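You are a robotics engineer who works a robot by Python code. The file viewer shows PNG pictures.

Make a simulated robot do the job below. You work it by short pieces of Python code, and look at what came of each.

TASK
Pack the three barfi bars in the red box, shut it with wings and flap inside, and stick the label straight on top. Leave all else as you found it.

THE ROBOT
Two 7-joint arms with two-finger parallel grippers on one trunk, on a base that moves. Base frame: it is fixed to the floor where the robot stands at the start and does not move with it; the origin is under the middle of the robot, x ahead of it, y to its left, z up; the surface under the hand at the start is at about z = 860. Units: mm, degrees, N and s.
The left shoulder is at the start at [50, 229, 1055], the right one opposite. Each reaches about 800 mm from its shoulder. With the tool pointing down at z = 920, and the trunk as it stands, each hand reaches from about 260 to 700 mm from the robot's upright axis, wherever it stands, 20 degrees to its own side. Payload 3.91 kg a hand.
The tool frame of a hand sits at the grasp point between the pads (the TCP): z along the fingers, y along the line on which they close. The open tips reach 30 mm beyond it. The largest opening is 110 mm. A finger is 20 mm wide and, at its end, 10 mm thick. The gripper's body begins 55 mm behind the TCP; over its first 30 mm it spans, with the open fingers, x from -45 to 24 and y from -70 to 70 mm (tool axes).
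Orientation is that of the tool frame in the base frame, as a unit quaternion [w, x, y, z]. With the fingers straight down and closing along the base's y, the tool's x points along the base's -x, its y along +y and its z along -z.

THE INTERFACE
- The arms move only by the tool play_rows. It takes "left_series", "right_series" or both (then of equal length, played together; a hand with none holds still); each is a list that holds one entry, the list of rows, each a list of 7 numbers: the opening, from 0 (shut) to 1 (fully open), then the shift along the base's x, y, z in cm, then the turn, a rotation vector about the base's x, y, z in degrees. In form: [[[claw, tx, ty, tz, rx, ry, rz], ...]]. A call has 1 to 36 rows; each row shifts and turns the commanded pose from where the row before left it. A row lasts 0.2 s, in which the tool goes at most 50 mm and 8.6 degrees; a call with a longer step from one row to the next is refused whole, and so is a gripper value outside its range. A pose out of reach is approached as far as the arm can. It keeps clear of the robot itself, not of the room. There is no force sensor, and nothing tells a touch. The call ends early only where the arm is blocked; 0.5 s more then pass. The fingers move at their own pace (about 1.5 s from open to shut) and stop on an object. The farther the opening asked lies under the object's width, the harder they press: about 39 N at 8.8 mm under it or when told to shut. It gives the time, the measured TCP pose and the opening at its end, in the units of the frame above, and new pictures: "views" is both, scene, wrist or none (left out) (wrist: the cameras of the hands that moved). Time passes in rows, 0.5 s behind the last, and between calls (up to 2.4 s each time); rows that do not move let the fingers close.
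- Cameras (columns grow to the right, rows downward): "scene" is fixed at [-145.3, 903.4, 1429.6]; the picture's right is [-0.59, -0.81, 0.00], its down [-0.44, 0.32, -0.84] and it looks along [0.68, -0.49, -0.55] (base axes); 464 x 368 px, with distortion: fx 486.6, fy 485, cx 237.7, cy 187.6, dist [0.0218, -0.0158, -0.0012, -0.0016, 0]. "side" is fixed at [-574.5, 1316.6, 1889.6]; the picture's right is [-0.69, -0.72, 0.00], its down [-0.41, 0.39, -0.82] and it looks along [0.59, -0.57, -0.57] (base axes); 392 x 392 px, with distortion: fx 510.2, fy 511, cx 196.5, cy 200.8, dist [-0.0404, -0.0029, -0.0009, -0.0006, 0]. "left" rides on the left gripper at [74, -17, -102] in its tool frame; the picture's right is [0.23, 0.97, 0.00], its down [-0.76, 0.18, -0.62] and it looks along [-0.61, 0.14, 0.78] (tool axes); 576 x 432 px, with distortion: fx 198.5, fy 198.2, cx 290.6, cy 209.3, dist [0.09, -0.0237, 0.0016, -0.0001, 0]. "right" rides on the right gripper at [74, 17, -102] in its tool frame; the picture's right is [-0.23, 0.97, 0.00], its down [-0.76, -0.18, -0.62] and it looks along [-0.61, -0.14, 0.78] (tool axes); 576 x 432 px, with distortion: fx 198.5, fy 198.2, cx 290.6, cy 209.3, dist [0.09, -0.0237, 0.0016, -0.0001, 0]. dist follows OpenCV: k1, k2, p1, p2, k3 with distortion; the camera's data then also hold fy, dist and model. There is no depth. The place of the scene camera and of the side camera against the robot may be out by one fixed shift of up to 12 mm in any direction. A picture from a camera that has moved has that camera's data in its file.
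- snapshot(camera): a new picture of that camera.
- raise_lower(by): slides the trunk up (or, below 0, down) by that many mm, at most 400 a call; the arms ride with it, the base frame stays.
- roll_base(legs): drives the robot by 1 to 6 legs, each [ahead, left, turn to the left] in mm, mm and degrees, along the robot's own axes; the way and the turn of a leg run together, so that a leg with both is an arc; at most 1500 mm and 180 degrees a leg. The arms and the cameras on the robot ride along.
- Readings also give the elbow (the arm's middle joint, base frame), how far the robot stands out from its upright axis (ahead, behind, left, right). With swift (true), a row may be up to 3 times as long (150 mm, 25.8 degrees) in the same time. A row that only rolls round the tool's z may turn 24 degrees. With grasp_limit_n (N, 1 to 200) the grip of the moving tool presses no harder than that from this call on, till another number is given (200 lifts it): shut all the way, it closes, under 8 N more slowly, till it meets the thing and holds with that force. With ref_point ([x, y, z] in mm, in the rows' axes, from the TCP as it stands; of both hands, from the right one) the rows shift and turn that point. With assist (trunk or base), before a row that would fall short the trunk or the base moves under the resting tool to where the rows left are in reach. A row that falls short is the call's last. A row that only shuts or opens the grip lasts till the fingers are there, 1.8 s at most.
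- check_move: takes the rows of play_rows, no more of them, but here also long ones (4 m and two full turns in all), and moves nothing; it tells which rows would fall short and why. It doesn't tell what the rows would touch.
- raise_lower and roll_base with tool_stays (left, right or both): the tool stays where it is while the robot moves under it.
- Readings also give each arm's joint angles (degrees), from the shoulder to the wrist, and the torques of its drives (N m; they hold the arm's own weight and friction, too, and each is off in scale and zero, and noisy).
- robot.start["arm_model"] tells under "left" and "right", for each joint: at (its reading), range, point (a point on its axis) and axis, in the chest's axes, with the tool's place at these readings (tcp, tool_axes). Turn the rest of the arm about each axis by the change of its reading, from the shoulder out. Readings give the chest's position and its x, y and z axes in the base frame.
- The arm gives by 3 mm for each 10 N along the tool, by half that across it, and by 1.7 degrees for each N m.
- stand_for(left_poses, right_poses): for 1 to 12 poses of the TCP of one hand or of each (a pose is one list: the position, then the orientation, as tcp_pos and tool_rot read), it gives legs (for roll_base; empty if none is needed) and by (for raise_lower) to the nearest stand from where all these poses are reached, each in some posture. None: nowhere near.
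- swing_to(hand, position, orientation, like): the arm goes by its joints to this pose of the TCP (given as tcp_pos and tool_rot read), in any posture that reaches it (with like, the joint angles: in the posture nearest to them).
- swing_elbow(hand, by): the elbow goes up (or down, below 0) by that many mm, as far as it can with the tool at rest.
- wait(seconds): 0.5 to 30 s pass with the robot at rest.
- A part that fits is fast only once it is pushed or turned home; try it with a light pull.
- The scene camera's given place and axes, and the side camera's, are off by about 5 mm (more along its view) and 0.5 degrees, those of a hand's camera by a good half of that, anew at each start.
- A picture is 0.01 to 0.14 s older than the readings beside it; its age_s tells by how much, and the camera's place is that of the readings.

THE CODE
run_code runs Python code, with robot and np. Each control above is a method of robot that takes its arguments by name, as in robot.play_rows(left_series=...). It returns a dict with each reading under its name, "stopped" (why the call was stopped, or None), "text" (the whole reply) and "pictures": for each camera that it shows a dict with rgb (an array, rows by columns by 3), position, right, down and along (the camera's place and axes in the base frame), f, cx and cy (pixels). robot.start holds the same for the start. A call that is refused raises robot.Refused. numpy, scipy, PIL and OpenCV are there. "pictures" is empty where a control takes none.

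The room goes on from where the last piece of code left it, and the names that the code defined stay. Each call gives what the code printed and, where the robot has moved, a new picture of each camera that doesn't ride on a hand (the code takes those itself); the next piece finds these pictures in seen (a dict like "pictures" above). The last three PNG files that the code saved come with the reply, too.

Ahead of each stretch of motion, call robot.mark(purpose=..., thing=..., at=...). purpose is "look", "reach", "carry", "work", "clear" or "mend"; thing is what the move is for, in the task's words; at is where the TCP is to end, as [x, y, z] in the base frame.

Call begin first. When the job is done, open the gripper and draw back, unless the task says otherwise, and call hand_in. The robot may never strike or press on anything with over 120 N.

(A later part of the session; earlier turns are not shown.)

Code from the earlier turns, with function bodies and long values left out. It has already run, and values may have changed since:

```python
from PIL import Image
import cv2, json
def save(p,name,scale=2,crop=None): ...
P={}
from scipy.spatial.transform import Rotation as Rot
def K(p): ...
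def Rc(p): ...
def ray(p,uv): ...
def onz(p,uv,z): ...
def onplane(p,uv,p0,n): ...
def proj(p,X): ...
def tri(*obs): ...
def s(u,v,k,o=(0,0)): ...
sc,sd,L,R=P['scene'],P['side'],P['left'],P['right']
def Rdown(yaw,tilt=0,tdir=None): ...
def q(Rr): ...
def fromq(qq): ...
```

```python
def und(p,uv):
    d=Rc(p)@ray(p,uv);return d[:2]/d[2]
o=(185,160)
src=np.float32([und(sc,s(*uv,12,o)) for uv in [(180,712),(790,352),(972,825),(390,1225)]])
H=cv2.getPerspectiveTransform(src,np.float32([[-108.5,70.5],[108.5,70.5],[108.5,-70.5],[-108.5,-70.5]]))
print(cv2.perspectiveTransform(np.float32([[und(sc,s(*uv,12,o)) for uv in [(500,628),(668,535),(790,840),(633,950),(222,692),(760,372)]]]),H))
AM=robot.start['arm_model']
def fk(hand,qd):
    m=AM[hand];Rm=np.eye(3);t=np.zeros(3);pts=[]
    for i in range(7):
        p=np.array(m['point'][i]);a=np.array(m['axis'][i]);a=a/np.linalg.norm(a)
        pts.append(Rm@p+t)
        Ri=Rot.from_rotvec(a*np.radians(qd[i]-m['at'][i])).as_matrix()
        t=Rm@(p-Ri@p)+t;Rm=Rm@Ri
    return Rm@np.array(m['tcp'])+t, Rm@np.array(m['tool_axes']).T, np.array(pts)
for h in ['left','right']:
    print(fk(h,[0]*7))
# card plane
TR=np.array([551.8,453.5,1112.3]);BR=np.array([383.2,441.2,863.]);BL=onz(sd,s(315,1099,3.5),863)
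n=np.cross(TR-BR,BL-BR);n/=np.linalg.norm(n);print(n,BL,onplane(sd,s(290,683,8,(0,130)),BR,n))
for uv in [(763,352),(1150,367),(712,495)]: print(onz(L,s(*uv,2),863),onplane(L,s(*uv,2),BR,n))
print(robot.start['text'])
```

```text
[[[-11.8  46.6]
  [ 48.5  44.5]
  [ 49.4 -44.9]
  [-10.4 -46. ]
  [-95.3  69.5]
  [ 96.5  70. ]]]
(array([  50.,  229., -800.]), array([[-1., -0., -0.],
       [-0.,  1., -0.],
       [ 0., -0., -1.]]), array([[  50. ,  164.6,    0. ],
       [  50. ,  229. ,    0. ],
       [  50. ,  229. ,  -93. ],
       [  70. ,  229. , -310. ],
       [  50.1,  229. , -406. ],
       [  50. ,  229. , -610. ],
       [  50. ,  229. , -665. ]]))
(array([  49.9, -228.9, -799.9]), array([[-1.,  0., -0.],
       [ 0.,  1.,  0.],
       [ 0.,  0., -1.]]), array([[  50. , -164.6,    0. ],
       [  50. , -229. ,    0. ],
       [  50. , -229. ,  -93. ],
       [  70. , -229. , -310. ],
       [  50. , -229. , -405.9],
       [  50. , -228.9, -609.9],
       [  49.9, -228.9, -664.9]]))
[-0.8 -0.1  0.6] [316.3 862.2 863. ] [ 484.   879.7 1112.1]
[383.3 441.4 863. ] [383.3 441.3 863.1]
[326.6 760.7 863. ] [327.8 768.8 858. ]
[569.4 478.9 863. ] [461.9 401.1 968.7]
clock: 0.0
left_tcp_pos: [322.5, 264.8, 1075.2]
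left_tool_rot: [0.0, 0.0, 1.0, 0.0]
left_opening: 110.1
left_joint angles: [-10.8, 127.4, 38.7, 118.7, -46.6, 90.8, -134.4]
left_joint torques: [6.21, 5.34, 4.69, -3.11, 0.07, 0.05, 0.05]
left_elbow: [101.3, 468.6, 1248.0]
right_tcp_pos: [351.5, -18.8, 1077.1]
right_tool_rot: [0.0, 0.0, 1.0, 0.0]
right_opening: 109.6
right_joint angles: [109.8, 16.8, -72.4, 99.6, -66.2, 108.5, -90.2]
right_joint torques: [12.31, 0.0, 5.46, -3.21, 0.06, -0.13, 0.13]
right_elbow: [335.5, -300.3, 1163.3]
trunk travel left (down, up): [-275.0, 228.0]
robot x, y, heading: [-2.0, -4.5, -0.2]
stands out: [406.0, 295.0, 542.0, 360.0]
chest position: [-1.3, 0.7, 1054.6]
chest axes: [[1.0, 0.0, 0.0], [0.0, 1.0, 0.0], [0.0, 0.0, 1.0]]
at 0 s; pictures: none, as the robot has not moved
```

```python
def sf(**k):
    try:
        r=robot.stand_for(**k);print(r['text'].replace('\n',' | '));return r
    except Exception as e: print(e)
sf(left_poses=[[748,845,895]+q(Rdown(-110)),[645,840,895]+q(Rdown(-90)),[490,150,900]+q(Rdown(-85))])
sf(left_poses=[[748,845,895]+q(Rdown(70)),[645,840,895]+q(Rdown(90)),[490,150,900]+q(Rdown(5))])
sf(left_poses=[[720,229,895]+q(Rdown(0))])
sf(left_poses=[[760,229,895]+q(Rdown(0))])
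sf(left_poses=[[700,229,895]+q(Rdown(0))],right_poses=[[700,-229,895]+q(Rdown(0))])
sf(left_poses=[[740,229,895]+q(Rdown(0))],right_poses=[[740,-229,895]+q(Rdown(0))])
sf(left_poses=[[780,229,895]+q(Rdown(0))],right_poses=[[780,-229,895]+q(Rdown(0))])
for z in [300,350,400,450,500]: print(z,onz(L,s(520,35,2),z),onz(R,s(465,55,2),z),onz(sd,s(930,1130,3.5),z))
print(onz(sd,s(1152,1290,3.5),20),onz(sd,s(1290,1360,3.5),20))
save(sd,'a.png',7,(240,200,392,392))
```

```text
legs: [[0.0, 675.0, 0.0], [0.0, 0.0, -90.0]] | by: 0.0
legs: [[0.0, 675.0, 0.0], [0.0, 0.0, -90.0]] | by: 0.0
legs: [[75.0, -75.0, 0.0], [0.0, 0.0, -30.0]] | by: 0.0
legs: [[75.0, -75.0, 0.0], [0.0, 0.0, -60.0]] | by: 0.0
legs: [[75.0, -75.0, 0.0]] | by: 0.0
legs: None | by: None
legs: None | by: None
300 [211.3 139.2 300. ] [ 197.7 -173.3  300. ] [266.2 120.6 300. ]
350 [213.5 145.3 350. ] [ 202.3 -163.5  350. ] [239.7 158.2 350. ]
400 [215.7 151.5 400. ] [ 206.8 -153.8  400. ] [213.3 195.9 400. ]
450 [217.8 157.6 450. ] [ 211.4 -144.   450. ] [186.8 233.5 450. ]
500 [220.  163.8 500. ] [ 216.  -134.3  500. ] [160.4 271.1 500. ]
[ 47.7 -86.7  20. ] [-129.3 -120.8   20. ]
at 0 s; pictures: scene, side, a.png
```

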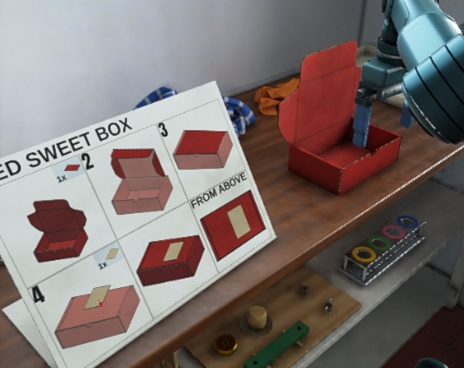

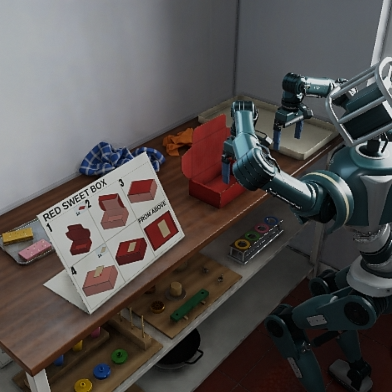

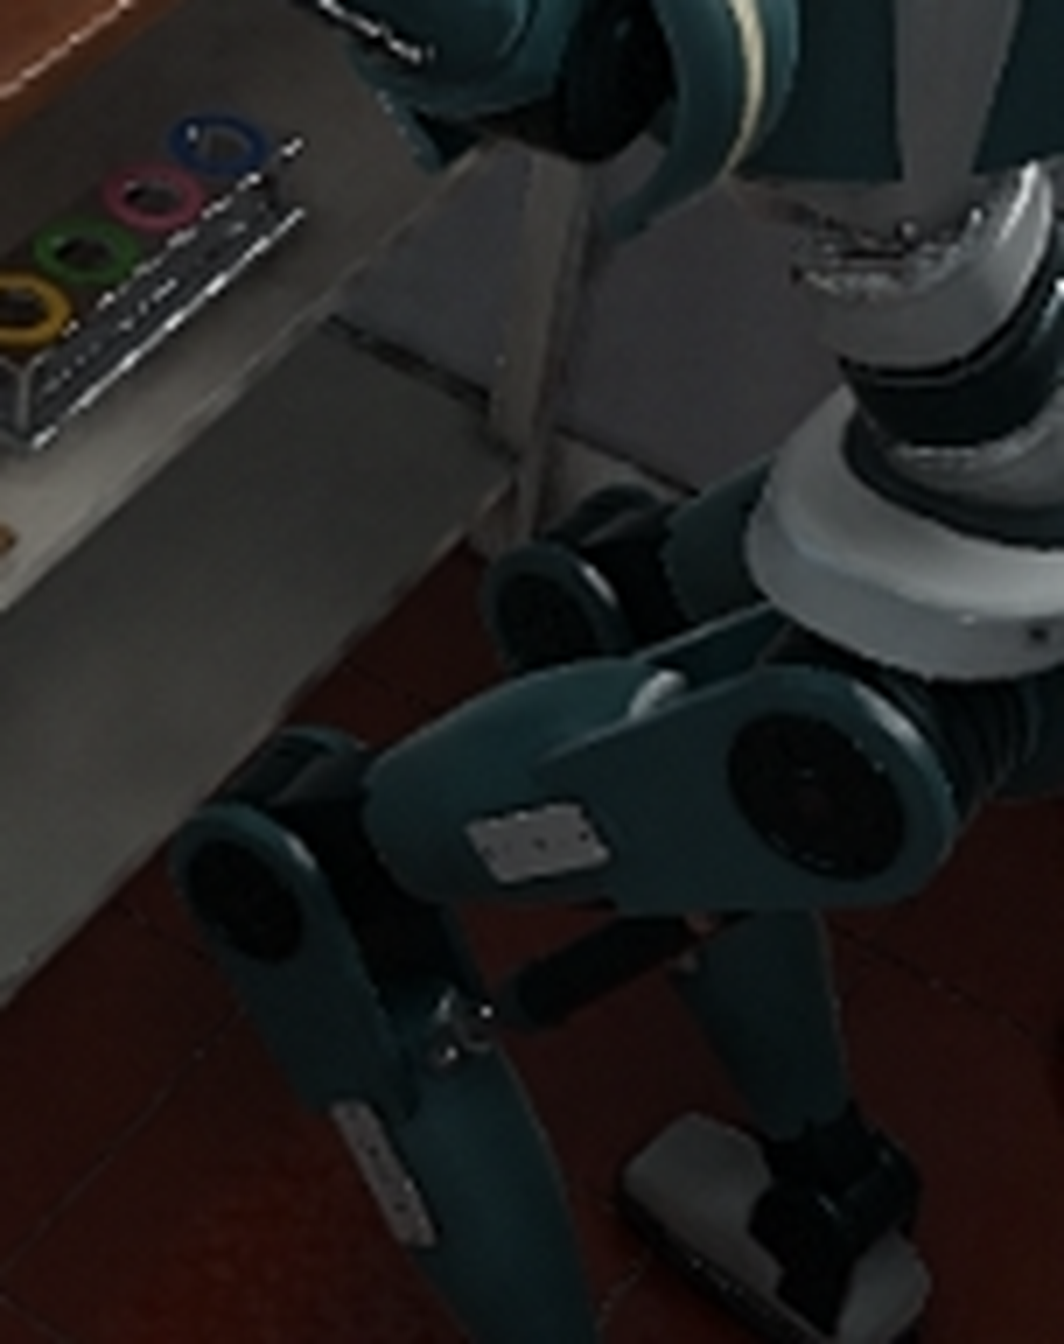

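```python
ST={'r':robot.start}; CMD={}; LOG=[]
def sync(r,hands=('left','right')):
    for h in hands:
        CMD[h]=[np.array(r[h+'_tcp_pos'],float),fromq(r[h+'_tool_rot']),CMD[h][2] if h in CMD else 1.0]
sync(robot.start)
def show(r,hands=('left','right')):
    ST['r']=r
    print('t',r['clock'],'stopped',r['stopped'],'base',r['robot x, y, heading'],'chest',r['chest position'])
    for h in hands:
        e=(fromq(r[h+'_tool_rot'])*CMD[h][1].inv()).as_rotvec(degrees=True)
        print(h,np.array(r[h+'_tcp_pos']),'err',np.array(r[h+'_tcp_pos'])-CMD[h][0],e,'open',r[h+'_opening'],'elbow',r[h+'_elbow'],'\n   q',r[h+'_joint angles'],'tq',r[h+'_joint torques'])
def snap(c,name=None):
    r=robot.snapshot(camera=c);p=r['pictures'][c];p['cam']=c
    if c in('left','right'):
        p['tcp']=np.array(ST['r'][c+'_tcp_pos']);p['rot']=fromq(ST['r'][c+'_tool_rot']);p['open']=ST['r'][c+'_opening']
    if name: P[name]=p
    return p
for c in P: P[c]['cam']=c
for c in ('left','right'):
    P[c]['tcp']=np.array(robot.start[c+'_tcp_pos']);P[c]['rot']=fromq(robot.start[c+'_tool_rot']);P[c]['open']=robot.start[c+'_opening']
def arc_leg(r,x,y,hd):
    x0,y0,h0=r['robot x, y, heading'];th=np.radians(hd-h0)
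    d=Rot.from_euler('z',-h0,degrees=True).apply([x-x0,y-y0,0])[:2]
    if abs(th)<1e-6: return [float(d[0]),float(d[1]),0.]
    V=np.array([[np.sin(th),-(1-np.cos(th))],[1-np.cos(th),np.sin(th)]])/th
    v=np.linalg.solve(V,d);return [float(v[0]),float(v[1]),float(hd-h0)]
robot.mark(purpose='reach',thing='barfi bars',at=[380,350,1300])
r=robot.raise_lower(by=225);sync(r);show(r);print(r['stands out'])
leg=arc_leg(r,15,560,-70);print(leg)
r=robot.roll_base(legs=[leg]);sync(r);show(r);print(r['text'])
save(snap('left','L1'),'left.png')
```

```text
t 3.3 stopped None base [-2.0, -4.5, -0.2] chest [-0.4, -0.6, 1277.1]
left [ 322.7  264.3 1298.8] err [0. 0. 0.] [0. 0. 0.] open 110.1 elbow [100.5, 467.2, 1469.0] 
   q [-10.7, 127.5, 38.9, 118.4, -46.3, 91.1, -134.5] tq [6.63, 5.71, 4.89, -3.35, 0.15, 0.15, -0.03]
right [ 352.1  -18.7 1300.9] err [0. 0. 0.] [0. 0. 0.] open 109.6 elbow [332.2, -300.9, 1390.2] 
   q [109.8, 16.7, -72.1, 99.4, -66.2, 108.9, -90.1] tq [12.98, -0.2, 6.04, -3.45, 0.15, -0.02, 0.06]
[406.0, 295.0, 541.0, 359.0]
[-330.75925450174367, 502.09835143140896, -69.8]
t 8.1 stopped None base [19.7, 557.6, -71.0] chest [23.1, 558.7, 1277.6]
left [ 377.9  339.8 1299. ] err [0. 0. 0.] [0. 0. 0.] open 110.1 elbow [496.3, 614.9, 1467.4] 
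   q [-10.7, 127.5, 38.9, 118.4, -46.3, 91.1, -134.5] tq [6.22, 5.21, 4.99, -3.09, 0.06, 0.07, 0.04]
right [ 119.8  219.9 1301.3] err [0. 0. 0.] [0. 0. 0.] open 109.6 elbow [-149.6, 146.7, 1384.6] 
   q [109.9, 16.6, -72.0, 99.3, -66.1, 108.9, -90.2] tq [12.44, 0.09, 5.49, -3.38, 0.1, -0.1, 0.09]
clock: 8.1
left_tcp_pos: [377.9, 339.8, 1299.0]
left_tool_rot: [0.001, 0.58, 0.815, 0.0]
left_opening: 110.1
left_joint angles: [-10.7, 127.5, 38.9, 118.4, -46.3, 91.1, -134.5]
left_joint torques: [6.22, 5.21, 4.99, -3.09, 0.06, 0.07, 0.04]
left_elbow: [496.3, 614.9, 1467.4]
right_tcp_pos: [119.8, 219.9, 1301.3]
right_tool_rot: [0.0, 0.581, 0.814, 0.0]
right_opening: 109.6
right_joint angles: [109.9, 16.6, -72.0, 99.3, -66.1, 108.9, -90.2]
right_joint torques: [12.44, 0.09, 5.49, -3.38, 0.1, -0.1, 0.09]
right_elbow: [-149.6, 146.7, 1384.6]
trunk travel left (down, up): [-497.0, 6.0]
robot x, y, heading: [19.7, 557.6, -71.0]
stands out: [406.0, 295.0, 542.0, 359.0]
chest position: [23.1, 558.7, 1277.6]
chest axes: [[0.3269, -0.9451, 0.0001], [0.9451, 0.3269, -0.0005], [0.0005, 0.0003, 1.0]]
cut short: leg 1
at 8 s; pictures: scene, side, left.png
```

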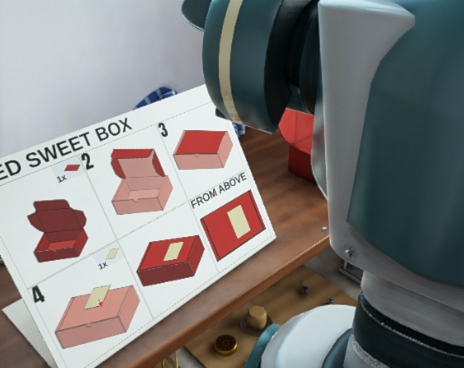

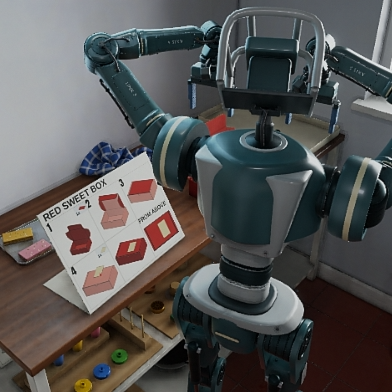

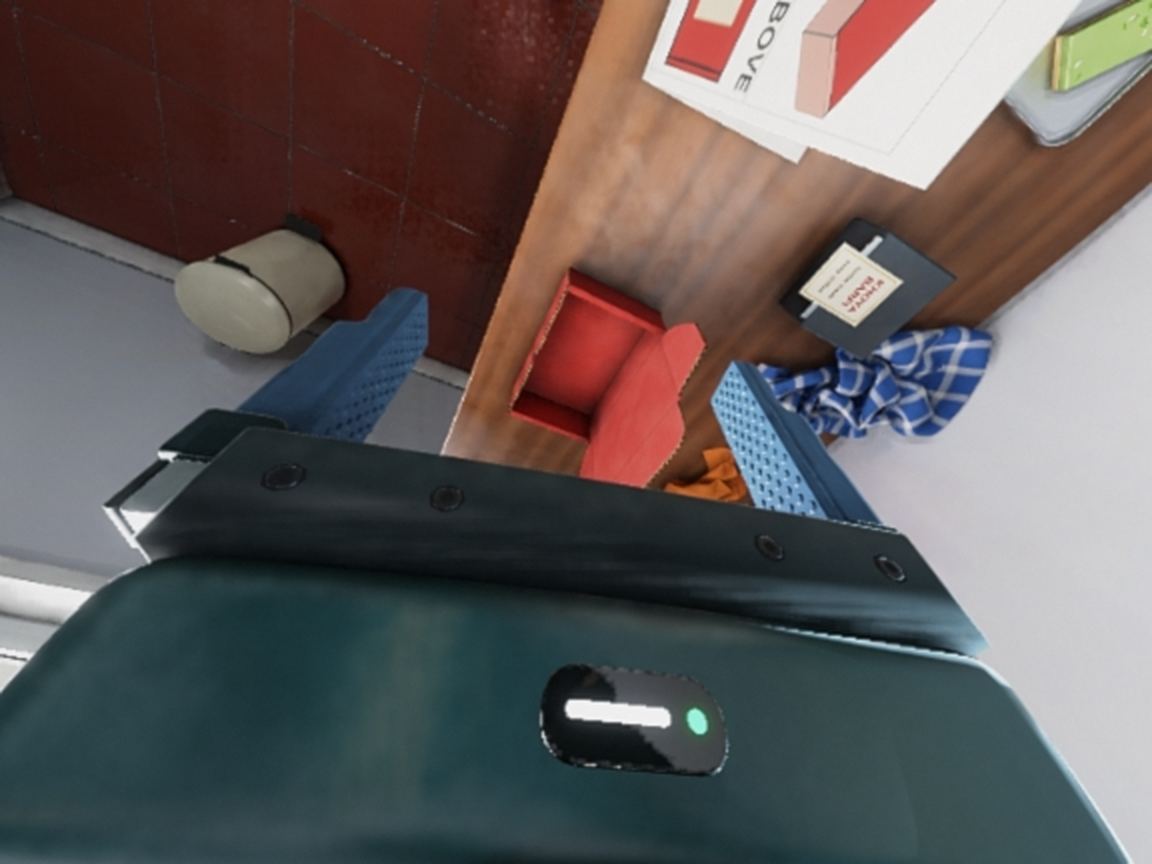

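```python
L1=P['L1']
for n,uv,z in [('g1',(1057,38),885),('g2',(1060,90),885),('g3',(1150,0),885),('g4',(1150,52),885),('tray',(1050,143),870),('h1',(858,217),890),('h2',(957,279),890),('h3',(862,360),890),('h4',(780,301),890),('l1',(845,243),900),('l2',(902,282),900),('l3',(855,326),900),('l4',(799,290),900),('cardTR',(926,190),1112),('cardBR',(643,77),863),('cb',(797,164),863),('FLtop',(570,270),926),('FRtop',(511,411),926),('wall',(1150,185),863),('wall',(990,320),863)]:
    print(n,onz(L1,s(*uv,2),z))
print(tri((L1,s(926,190,2)),(sc,s(645,242,3)),(sd,s(1164,174,8,(0,130)))))
save(L1,'a.png',8,(375,90,495,200))
R1=snap('right','R1');save(R1,'right.png')
```

```text
g1 [684.4 656.7 885. ]
g2 [728.4 640.2 885. ]
g3 [726.5 718.4 885. ]
g4 [768.  700.9 885. ]
tray [780.5 621.  870. ]
h1 [663.3 474.6 890. ]
h2 [827.3 491.8 890. ]
h3 [835.5 363.8 890. ]
h4 [668.6 364.4 890. ]
l1 [669.2 449.4 900. ]
l2 [766.8 455.6 900. ]
l3 [771.9 391.6 900. ]
l4 [670.5 386.7 900. ]
cardTR [ 543.2  473.8 1112. ]
cardBR [384.6 444.4 863. ]
cb [575.1 476.7 863. ]
FLtop [408.8 265.1 926. ]
FRtop [440.9  39.9 926. ]
wall [924.4 663.8 863. ]
wall [947.7 487.9 863. ]
(array([ 531.8,  468.9, 1124.7]), [[-2.9, 0.4], [-4.4, -0.1], [1.8, -0.5]])
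at 8 s; pictures: a.png, right.png
```

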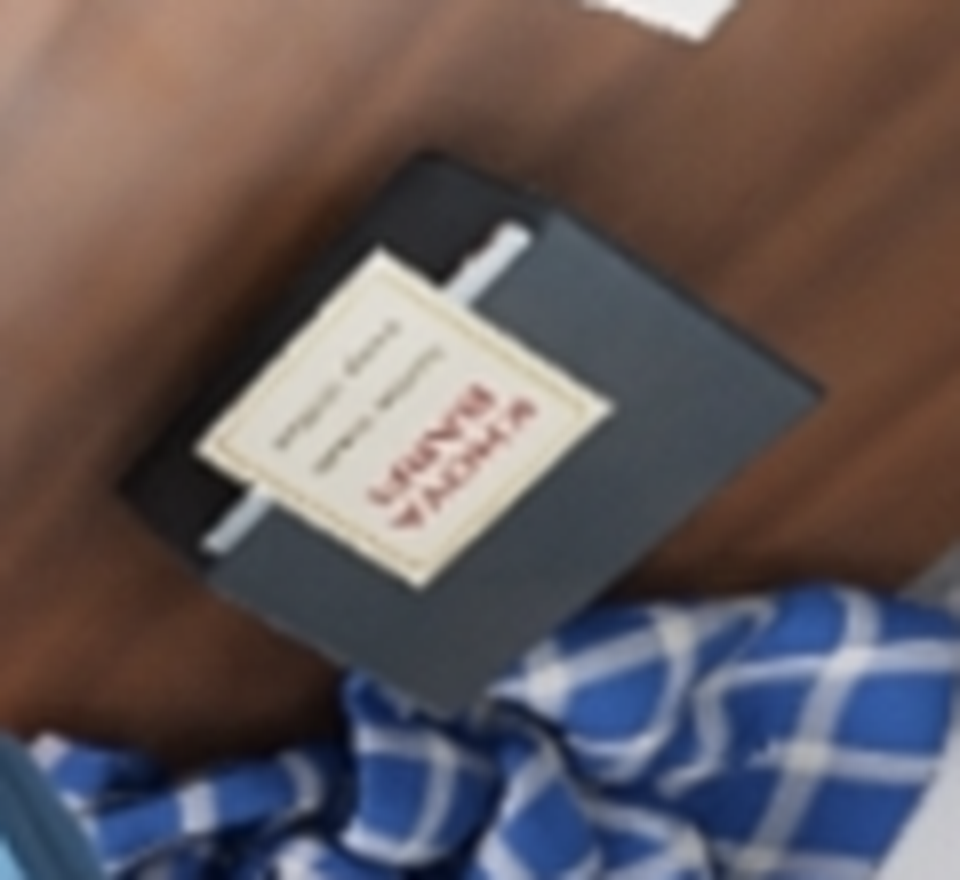

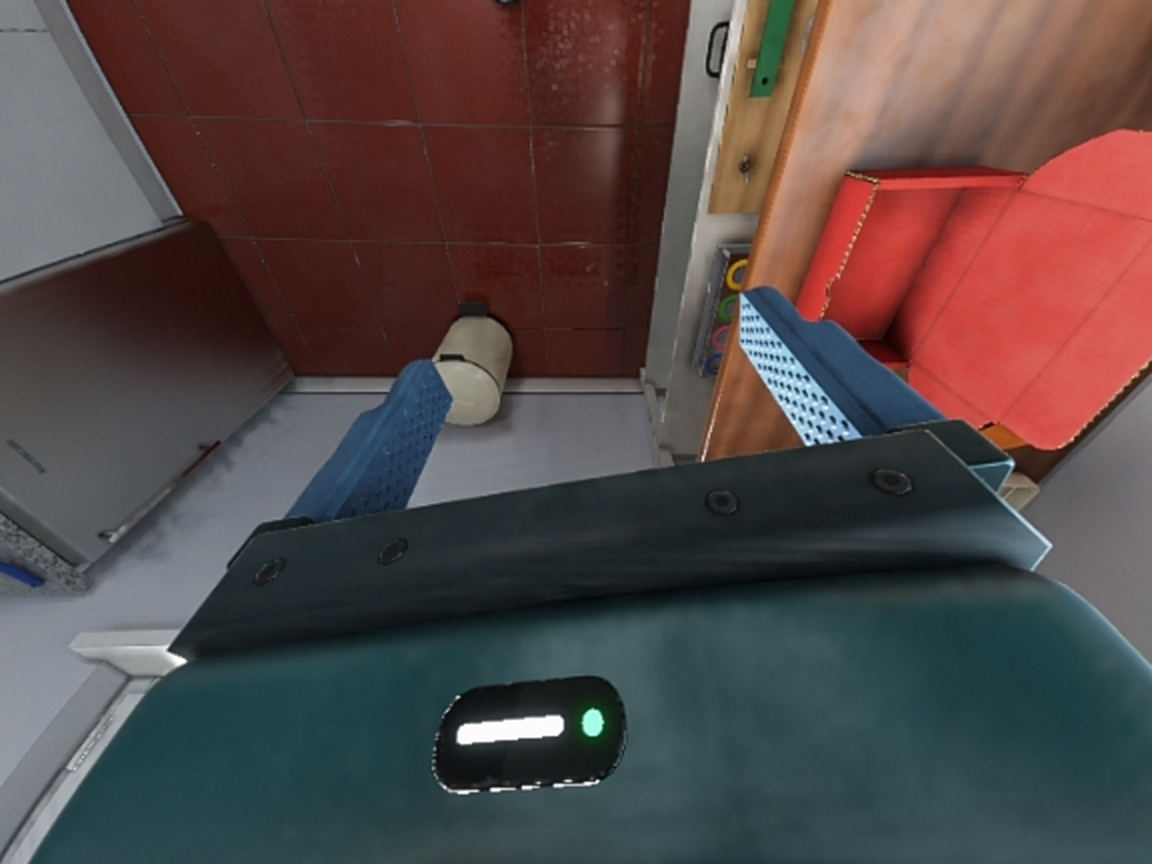

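```python
from scipy.spatial.transform import Slerp
from scipy.interpolate import PchipInterpolator
def plan(h,wps,v=42,w=7.5,n=None,ease=True):
    # wps: list of (pos,Rot,opening mm); None keeps the last one
    ps=[CMD[h][0]];rs=[CMD[h][1]];os_=[CMD[h][2]]
    for p,r_,o in wps:
        ps.append(ps[-1] if p is None else np.array(p,float));rs.append(rs[-1] if r_ is None else r_);os_.append(os_[-1] if o is None else o/110.)
    seg=[max(np.linalg.norm(ps[i+1]-ps[i])/v,np.degrees((rs[i+1]*rs[i].inv()).magnitude())/w,1e-3) for i in range(len(ps)-1)]
    T=np.r_[0,np.cumsum(seg)]
    fp=PchipInterpolator(T,np.array(ps)) if len(ps)>2 else (lambda t: ps[0]+np.outer(t/T[-1],ps[1]-ps[0]))
    sl=Slerp(T,Rot.concatenate(rs))
    N=n or max(1,int(np.ceil(T[-1]+(1 if ease and T[-1]>1.5 else 0))))
    while True:
        wt=np.ones(N)
        if ease and N>=3: wt[0]=wt[-1]=.5
        t=np.clip(np.cumsum(wt)/wt.sum()*T[-1],0,T[-1])
        pp=fp(t);rr=sl(t);oo=np.interp(t,T,os_)
        out=[(pp[i],rr[i],float(oo[i])) for i in range(N)]
        rows=torows(h,out)
        if max(np.linalg.norm(r_[1:4]) for r_ in rows)<4.9 and max(np.linalg.norm(r_[4:]) for r_ in rows)<8.5: return out
        N+=1
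def torows(h,poses):
    p0,r0,_=CMD[h];rows=[]
    for p,r_,o in poses:
        rows.append([float(np.clip(o,0,1))]+((p-p0)/10).tolist()+(r_*r0.inv()).as_rotvec(degrees=True).tolist());p0,r0=p,r_
    return rows
def play(left=None,right=None,check=False,**kw):
    d={h:list(x) for h,x in(('left',left),('right',right)) if x}
    N=max(len(x) for x in d.values())
    for h in d: d[h]+= [d[h][-1]]*(N-len(d[h]))
    if check:
        r=robot.check_move(**{h+'_series':[torows(h,x[:36])] for h,x in d.items()});print(N,'rows:',r['text']);return r
    for i in range(0,N,36):
        r=robot.play_rows(**{h+'_series':[torows(h,x[i:i+36])] for h,x in d.items()},views='none',**kw)
        for h,x in d.items(): CMD[h]=list(x[i:i+36][-1])
        extra=[l for l in r['text'].split('\n') if not l.startswith(('clock','left_','right_','trunk travel','robot x','stands out','chest'))]
        if extra: print('NOTE',extra)
        show(r,tuple(d))
        if r['stopped'] or any('short' in l for l in extra): print('!!! resync');sync(r,tuple(d));break
    return r
def hold(h,o,n=1): return [(CMD[h][0],CMD[h][1],o/110.)]*n
pl=plan('left',[((590,450,1200),Rdown(-5),None)])
play(left=pl,check=True)
robot.mark(purpose='reach',thing='green barfi bar',at=[728,685,900])
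r=play(left=pl)
save(snap('left','L2'),'left.png')
```

```text
10 rows: every row is in reach
NOTE ["left joints allow a turn about the tool's z of: [60.0, -300.0]"]
t 10.5 stopped None base [19.5, 557.5, -71.0] chest [22.6, 558.2, 1276.9]
left [ 590.1  449.8 1202.4] err [ 0.1 -0.2  2.4] [0.1 0.2 0.2] open 110.1 elbow [506.8, 737.2, 1374.5] 
   q [40.0, 113.6, -33.2, 110.5, -69.9, 92.1, -107.3] tq [2.54, 7.49, 6.33, -1.04, 0.04, 0.15, 0.02]
at 10 s; pictures: scene, side, left.png
```

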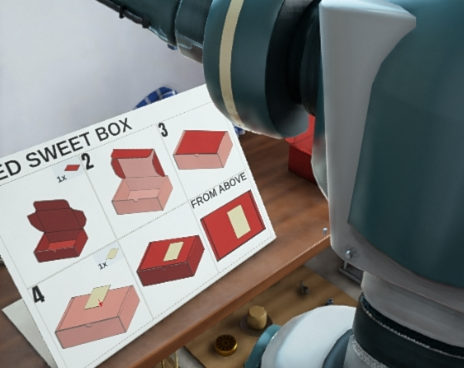

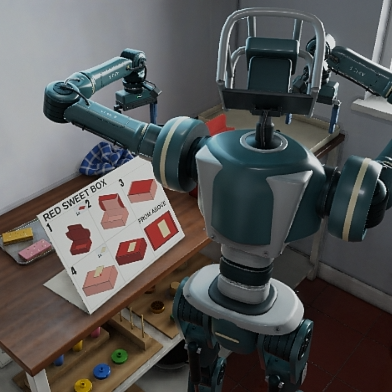

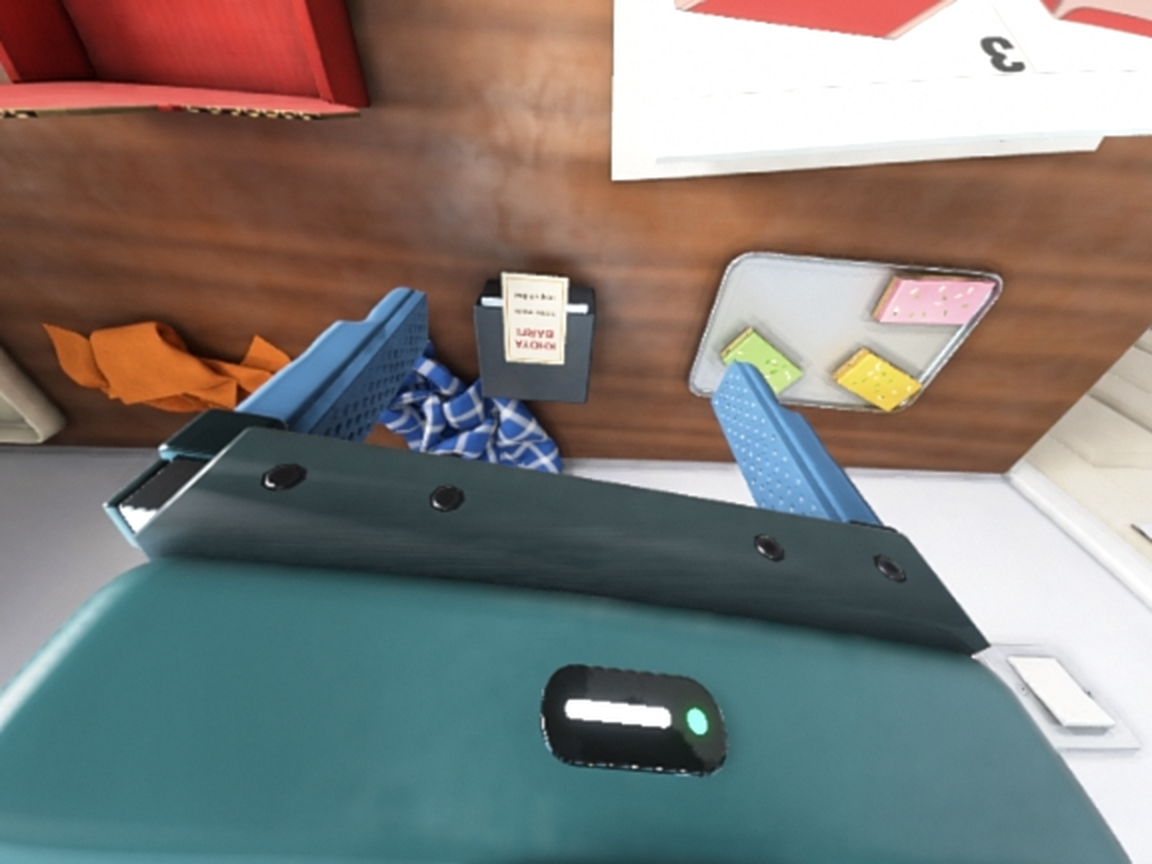

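```python
L2=P['L2']
save(L2,'a.png',8,(335,115,510,215))
save(L2,'b.png',10,(225,125,310,210))
save(L2,'c.png',6,(0,0,200,80))
print('card',tri((L1,s(926,190,2)),(L2,s(612,180,2))))
for a,b in [((845,243),(568,277)),((902,282),(564,365)),((855,326),(505,361)),((799,290),(502,272)),((957,279),(587,403))]:
    print('label',tri((L1,s(*a,2)),(L2,s(*b,2))))
```

```text
card (array([ 536.5,  462.5, 1124. ]), [[-6.4, 7.9], [11.2, -1.5]])
label (array([637. , 444.9, 948.8]), [[-0.1, 0.1], [0.1, -0.0]])
label (array([729. , 451.4, 944.1]), [[0.1, -0.1], [-0.2, 0.0]])
label (array([729.6, 392.3, 949.3]), [[-0.2, 0.3], [0.3, -0.1]])
label (array([643.7, 387.1, 941.3]), [[-0.3, 0.5], [0.6, -0.2]])
label (array([769.8, 481.9, 950. ]), [[0.1, -0.2], [-0.2, -0.0]])
at 10 s; pictures: a.png, b.png, c.png
```

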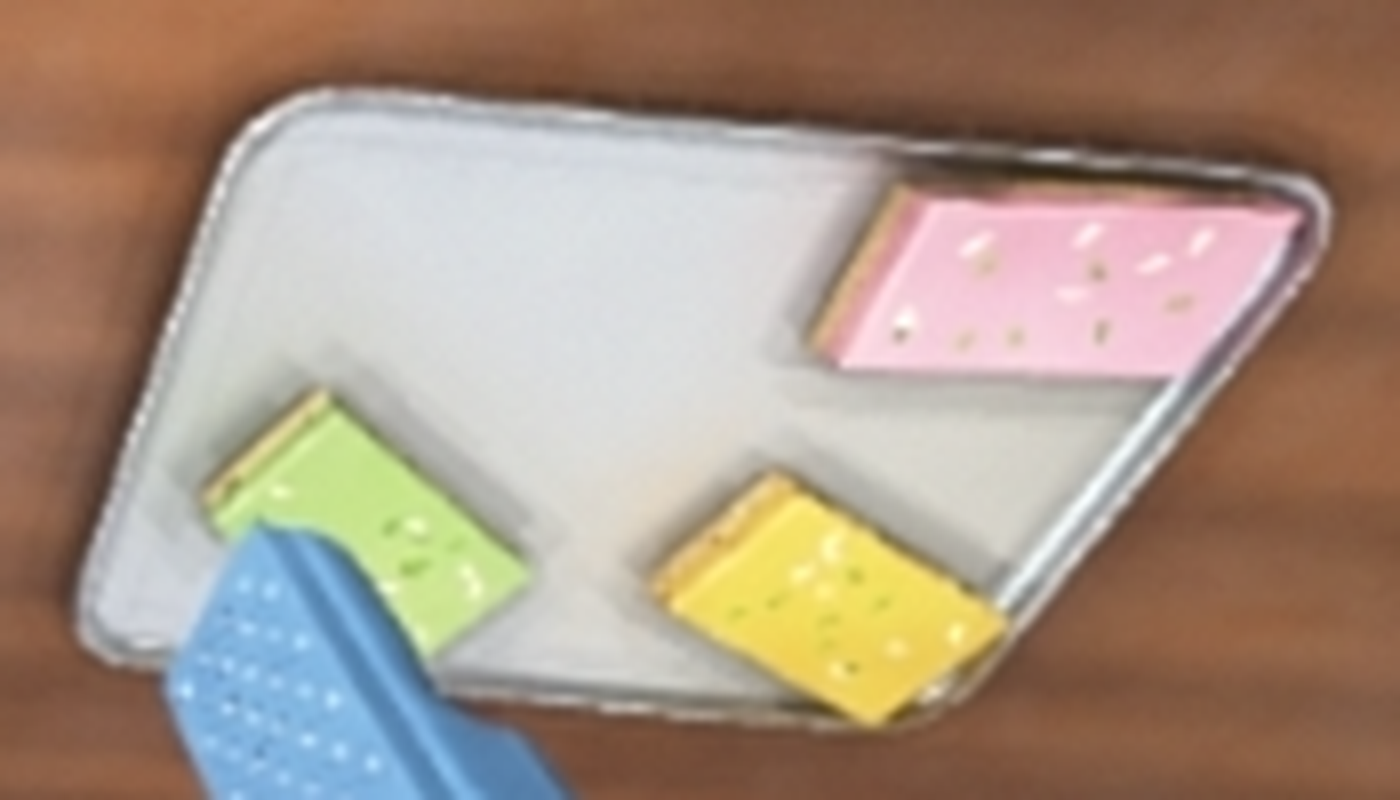

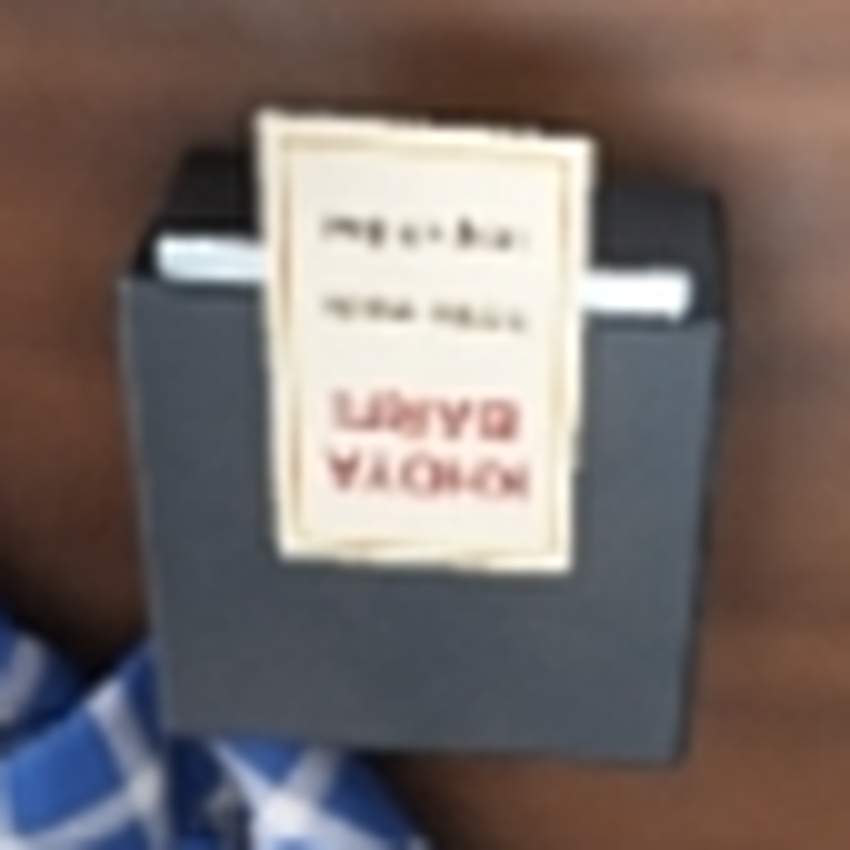

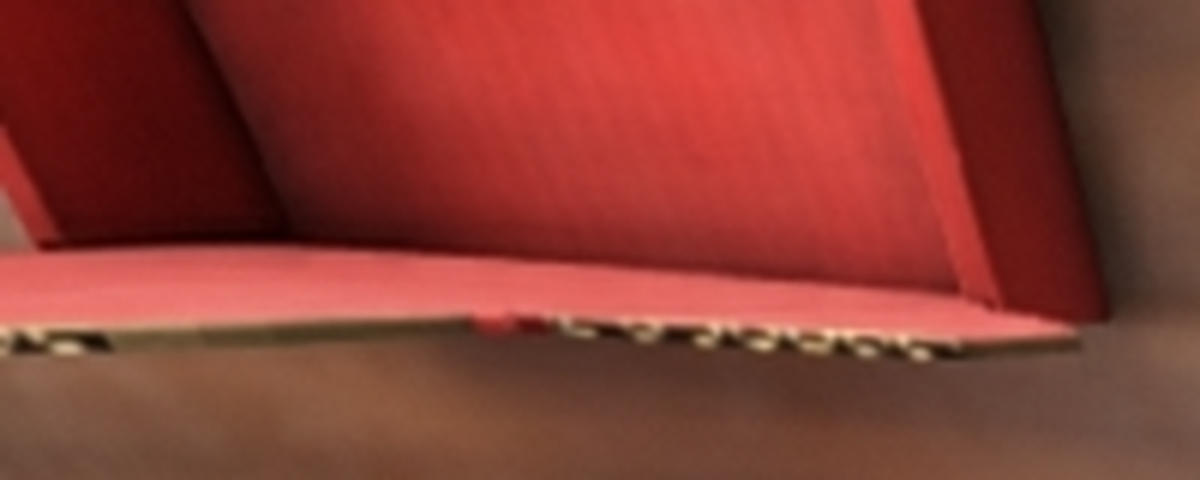

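```python
o=(335,115)
print('g1',tri((L1,s(1059,38,2)),(L2,s(335,403,8,o))))
print('g2',tri((L1,s(1063,90,2)),(L2,s(215,520,8,o))))
o2=(0,130)
print('p',tri((sd,s(412,918,8,o2)),(L2,s(925,203,8,o))))
print('p',tri((sd,s(350,870,8,o2)),(L2,s(838,365,8,o))))
print('p',tri((sd,s(210,1035,8,o2)),(L2,s(1308,212,8,o))))
print('y',tri((sd,s(265,840,8,o2)),(L2,s(800,490,8,o))))
print('y',tri((sd,s(250,782,8,o2)),(L2,s(668,605,8,o))))
print('y',tri((sd,s(27,897,8,o2)),(L2,s(1010,623,8,o))))
print('y',tri((sd,s(15,828,8,o2)),(L2,s(875,727,8,o))))
for n,uvs in dict(g=[(335,403),(215,520),(532,575)],p=[(925,203),(838,365),(1308,212)],y=[(800,490),(668,605),(1010,623),(875,727)]).items():
    print(n,[onz(L2,s(*uv,8,o),885) for uv in uvs])
for uv in [(612,180),(850,170),(1095,150),(1150,135),(612,20)]: print(uv,onz(L2,s(*uv,2),1120),onz(L2,s(*uv,2),863))
print(proj(L2,[[543,474,1112],[484,880,1112],[575,477,863],[509,894,863],[384,444,863]])*2)
im=L2['rgb'][30:110,290:576].astype(float);im=np.clip((im-190)*4,0,255).astype(np.uint8)
Image.fromarray(im).resize((286*5,400),Image.LANCZOS).save('a.png')
```

```text
g1 (array([692.5, 663.8, 876.4]), [[1.3, -0.8], [-0.7, -0.4]])
g2 (array([728.3, 640.4, 888.3]), [[0.0, -0.1], [-0.1, -0.0]])
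p (array([623.1, 791.8, 879. ]), [[1.1, 0.7], [0.7, 1.7]])
p (array([665.8, 795.3, 880.6]), [[0.8, 0.5], [0.5, 1.2]])
p (array([613.1, 884.3, 880.8]), [[1.0, 0.7], [0.6, 1.5]])
y (array([704.7, 810. , 880.1]), [[1.1, 0.8], [0.7, 1.7]])
y (array([746.7, 794.9, 878.7]), [[0.8, 0.6], [0.4, 1.1]])
y (array([738.4, 896.6, 880.1]), [[0.8, 0.7], [0.5, 1.2]])
y (array([780.3, 880.6, 881.8]), [[0.8, 0.7], [0.5, 1.2]])
g [array([689.6, 661.2, 885. ]), array([730.1, 642.2, 885. ]), array([735.6, 742.2, 885. ])]
p [array([618.6, 783.3, 885. ]), array([661.8, 789. , 885. ]), array([609.4, 876.4, 885. ])]
y [array([698.6, 801.8, 885. ]), array([740.3, 786.9, 885. ]), array([732.8, 888. , 885. ]), array([774.9, 873.9, 885. ])]
(612, 180) [ 539.2  454.6 1120. ] [571.7 476.5 863. ]
(850, 170) [ 524.6  544.4 1120. ] [536.9 691.  863. ]
(1095, 150) [ 507.9  628.5 1120. ] [497.  891.7 863. ]
(1150, 135) [ 500.6  644.3 1120. ] [479.7 929.4 863. ]
(612, 20) [ 497.3  446.2 1120. ] [471.8 456.4 863. ]
[[ 653.4  194.2]
 [1099.1  311.7]
 [ 610.9  183.2]
 [1084.3  165. ]
 [ 618.7 -184.4]]
at 10 s; pictures: a.png
```

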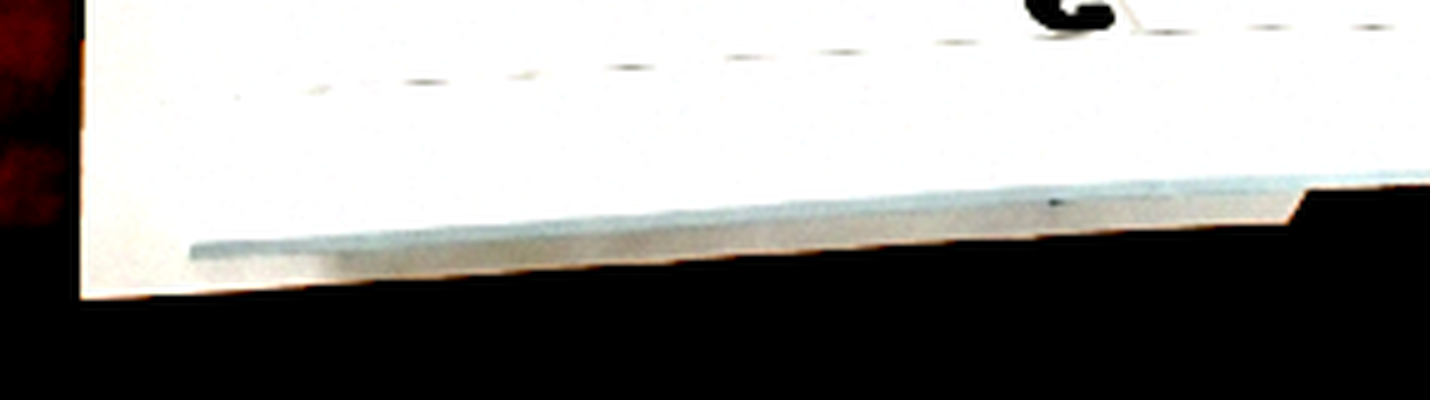

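```python
print('card',tri((L1,s(926,190,2)),(L2,s(656,158,2))))
def totool(p,X): return p['rot'].inv().apply(np.array(X)-p['tcp'])
def tool_plane(p,uv,axis,val):
    n=p['rot'].apply(np.eye(3)[axis]);return totool(p,onplane(p,uv,p['tcp']+n*val,n))
for h,p in (('L',L2),('R',R)): print(h,totool(p,p['position']))
pl=plan('left',[((680,600,1140),Rdown(35),None),((728,684,1010),Rdown(60),None)])
play(left=pl,check=True)
r=play(left=pl)
L3=snap('left','L3');save(L3,'left.png')
save(L2,'a.png',10,(100,130,230,230))
save(L2,'b.png',10,(345,170,455,275))
```

```text
card (array([ 529. ,  468.4, 1132. ]), [[-0.6, 0.5], [0.8, 0.0]])
L [  73.6  -17.  -102.6]
R [  73.5   16.4 -100.4]
11 rows: every row is in reach
NOTE ["left joints allow a turn about the tool's z of: [80.0, -340.0]"]
t 13.2 stopped None base [19.5, 557.5, -71.0] chest [22.6, 558.3, 1277.0]
left [ 726.5  685.3 1010.7] err [-1.5  1.3  0.7] [-0.2  0.   0.1] open 110.1 elbow [485.0, 777.9, 1358.0] 
   q [51.7, 118.7, -94.2, 81.3, -62.3, 56.7, -95.5] tq [-1.76, 8.67, 5.36, -1.83, -0.03, -0.03, 0.05]
at 13 s; pictures: scene, side, left.png, a.png, b.png
```

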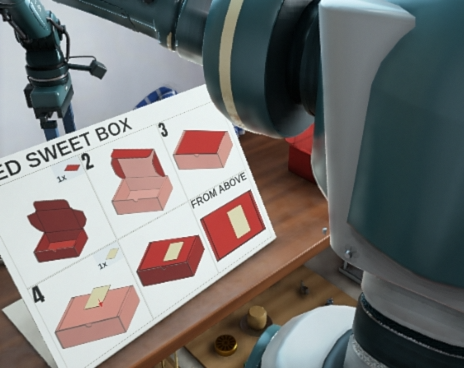

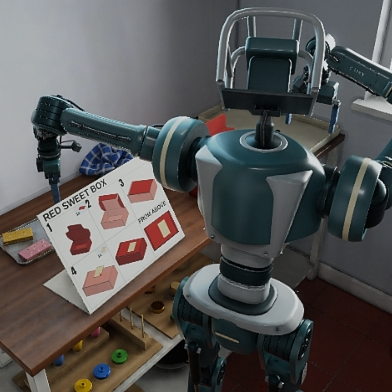

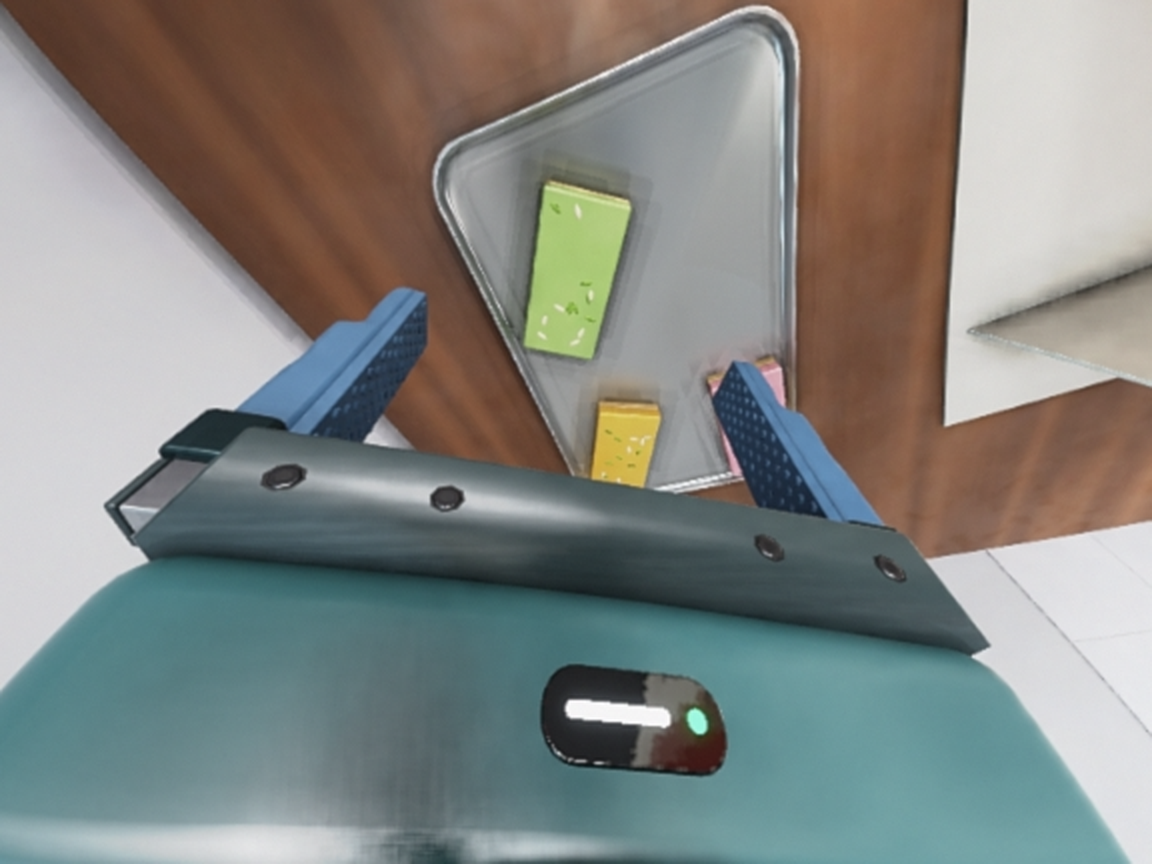

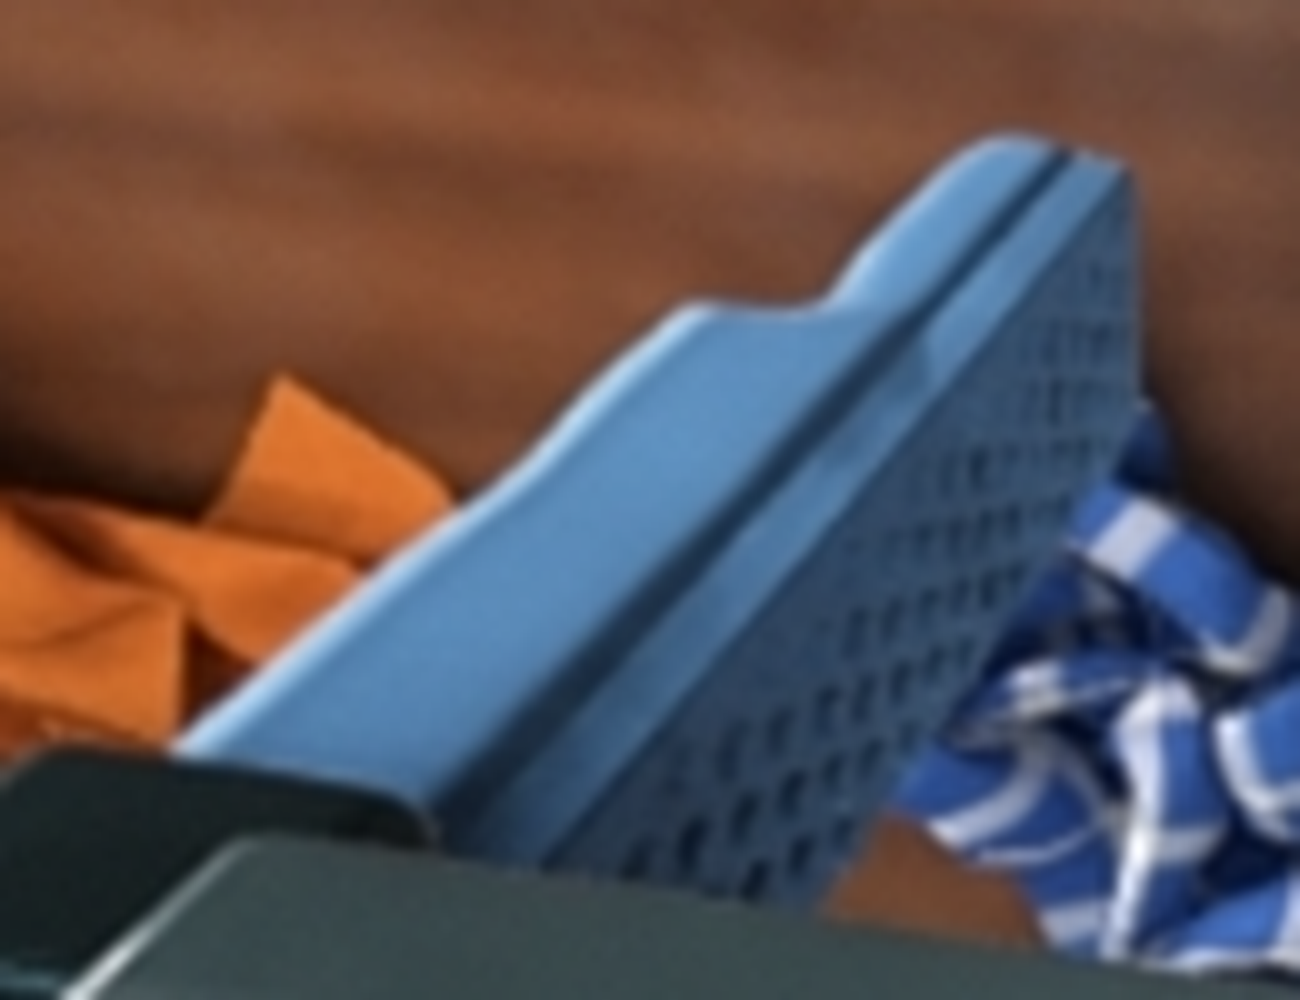

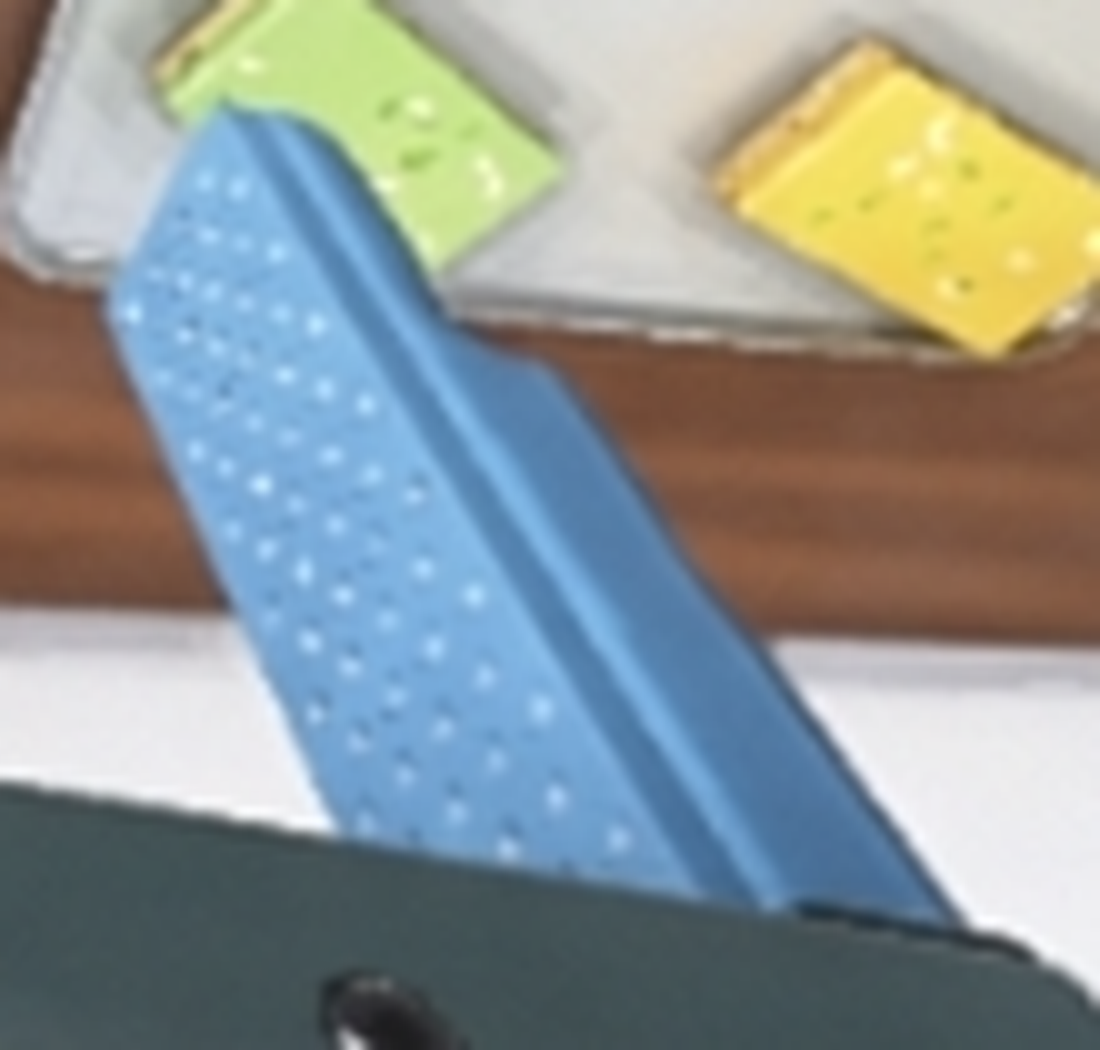

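```python
oa=(100,130);ob=(345,170)
for X,uv in [((10,-55,30),s(1130,168,10,oa)),((-10,-55,30),s(1140,400,10,oa)),((10,55,30),s(225,100,10,ob)),((-10,55,30),s(105,295,10,ob))]:
    print(X,proj(L2,L2['tcp']+L2['rot'].apply(X))[0],uv,tool_plane(L2,uv,2,30))
for uv in [(1130,168),(985,140),(830,300),(690,305),(525,465),(180,745),(540,865)]: print(uv,tool_plane(L2,s(*uv,10,oa),0,10))
for uv in [(225,100),(320,125),(445,315),(545,365),(700,580),(965,920),(710,900)]: print(uv,tool_plane(L2,s(*uv,10,ob),0,10))
save(L3,'a.png',10,(245,80,345,250))
```

```text
(10, -55, 30) [214.7 148.9] [212.5 146.3] [ 11.5 -56.4  30. ]
(-10, -55, 30) [215.  174.6] [213.5 169.5] [ -6. -56.  30.]
(10, 55, 30) [364.  181.3] [367.  179.5] [11.9 56.5 30. ]
(-10, 55, 30) [352.7 201.9] [355. 199.] [-6.8 55.5 30. ]
(1130, 168) [ 10.  -57.3  33.3]
(985, 140) [ 10.  -66.3  32.4]
(830, 300) [ 10.  -66.2   7.3]
(690, 305) [ 10.  -71.8   3.5]
(525, 465) [ 10.  -71.3 -14.3]
(180, 745) [ 10.  -72.  -37.2]
(540, 865) [ 10.  -57.8 -40.7]
(225, 100) [10.  58.8 34.1]
(320, 125) [10.  66.3 33.2]
(445, 315) [10.  66.2  8.1]
(545, 365) [10.  71.7  4.2]
(700, 580) [ 10.   71.7 -16.3]
(965, 920) [ 10.   72.7 -39.7]
(710, 900) [ 10.   58.6 -41.3]
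at 13 s; pictures: a.png
```

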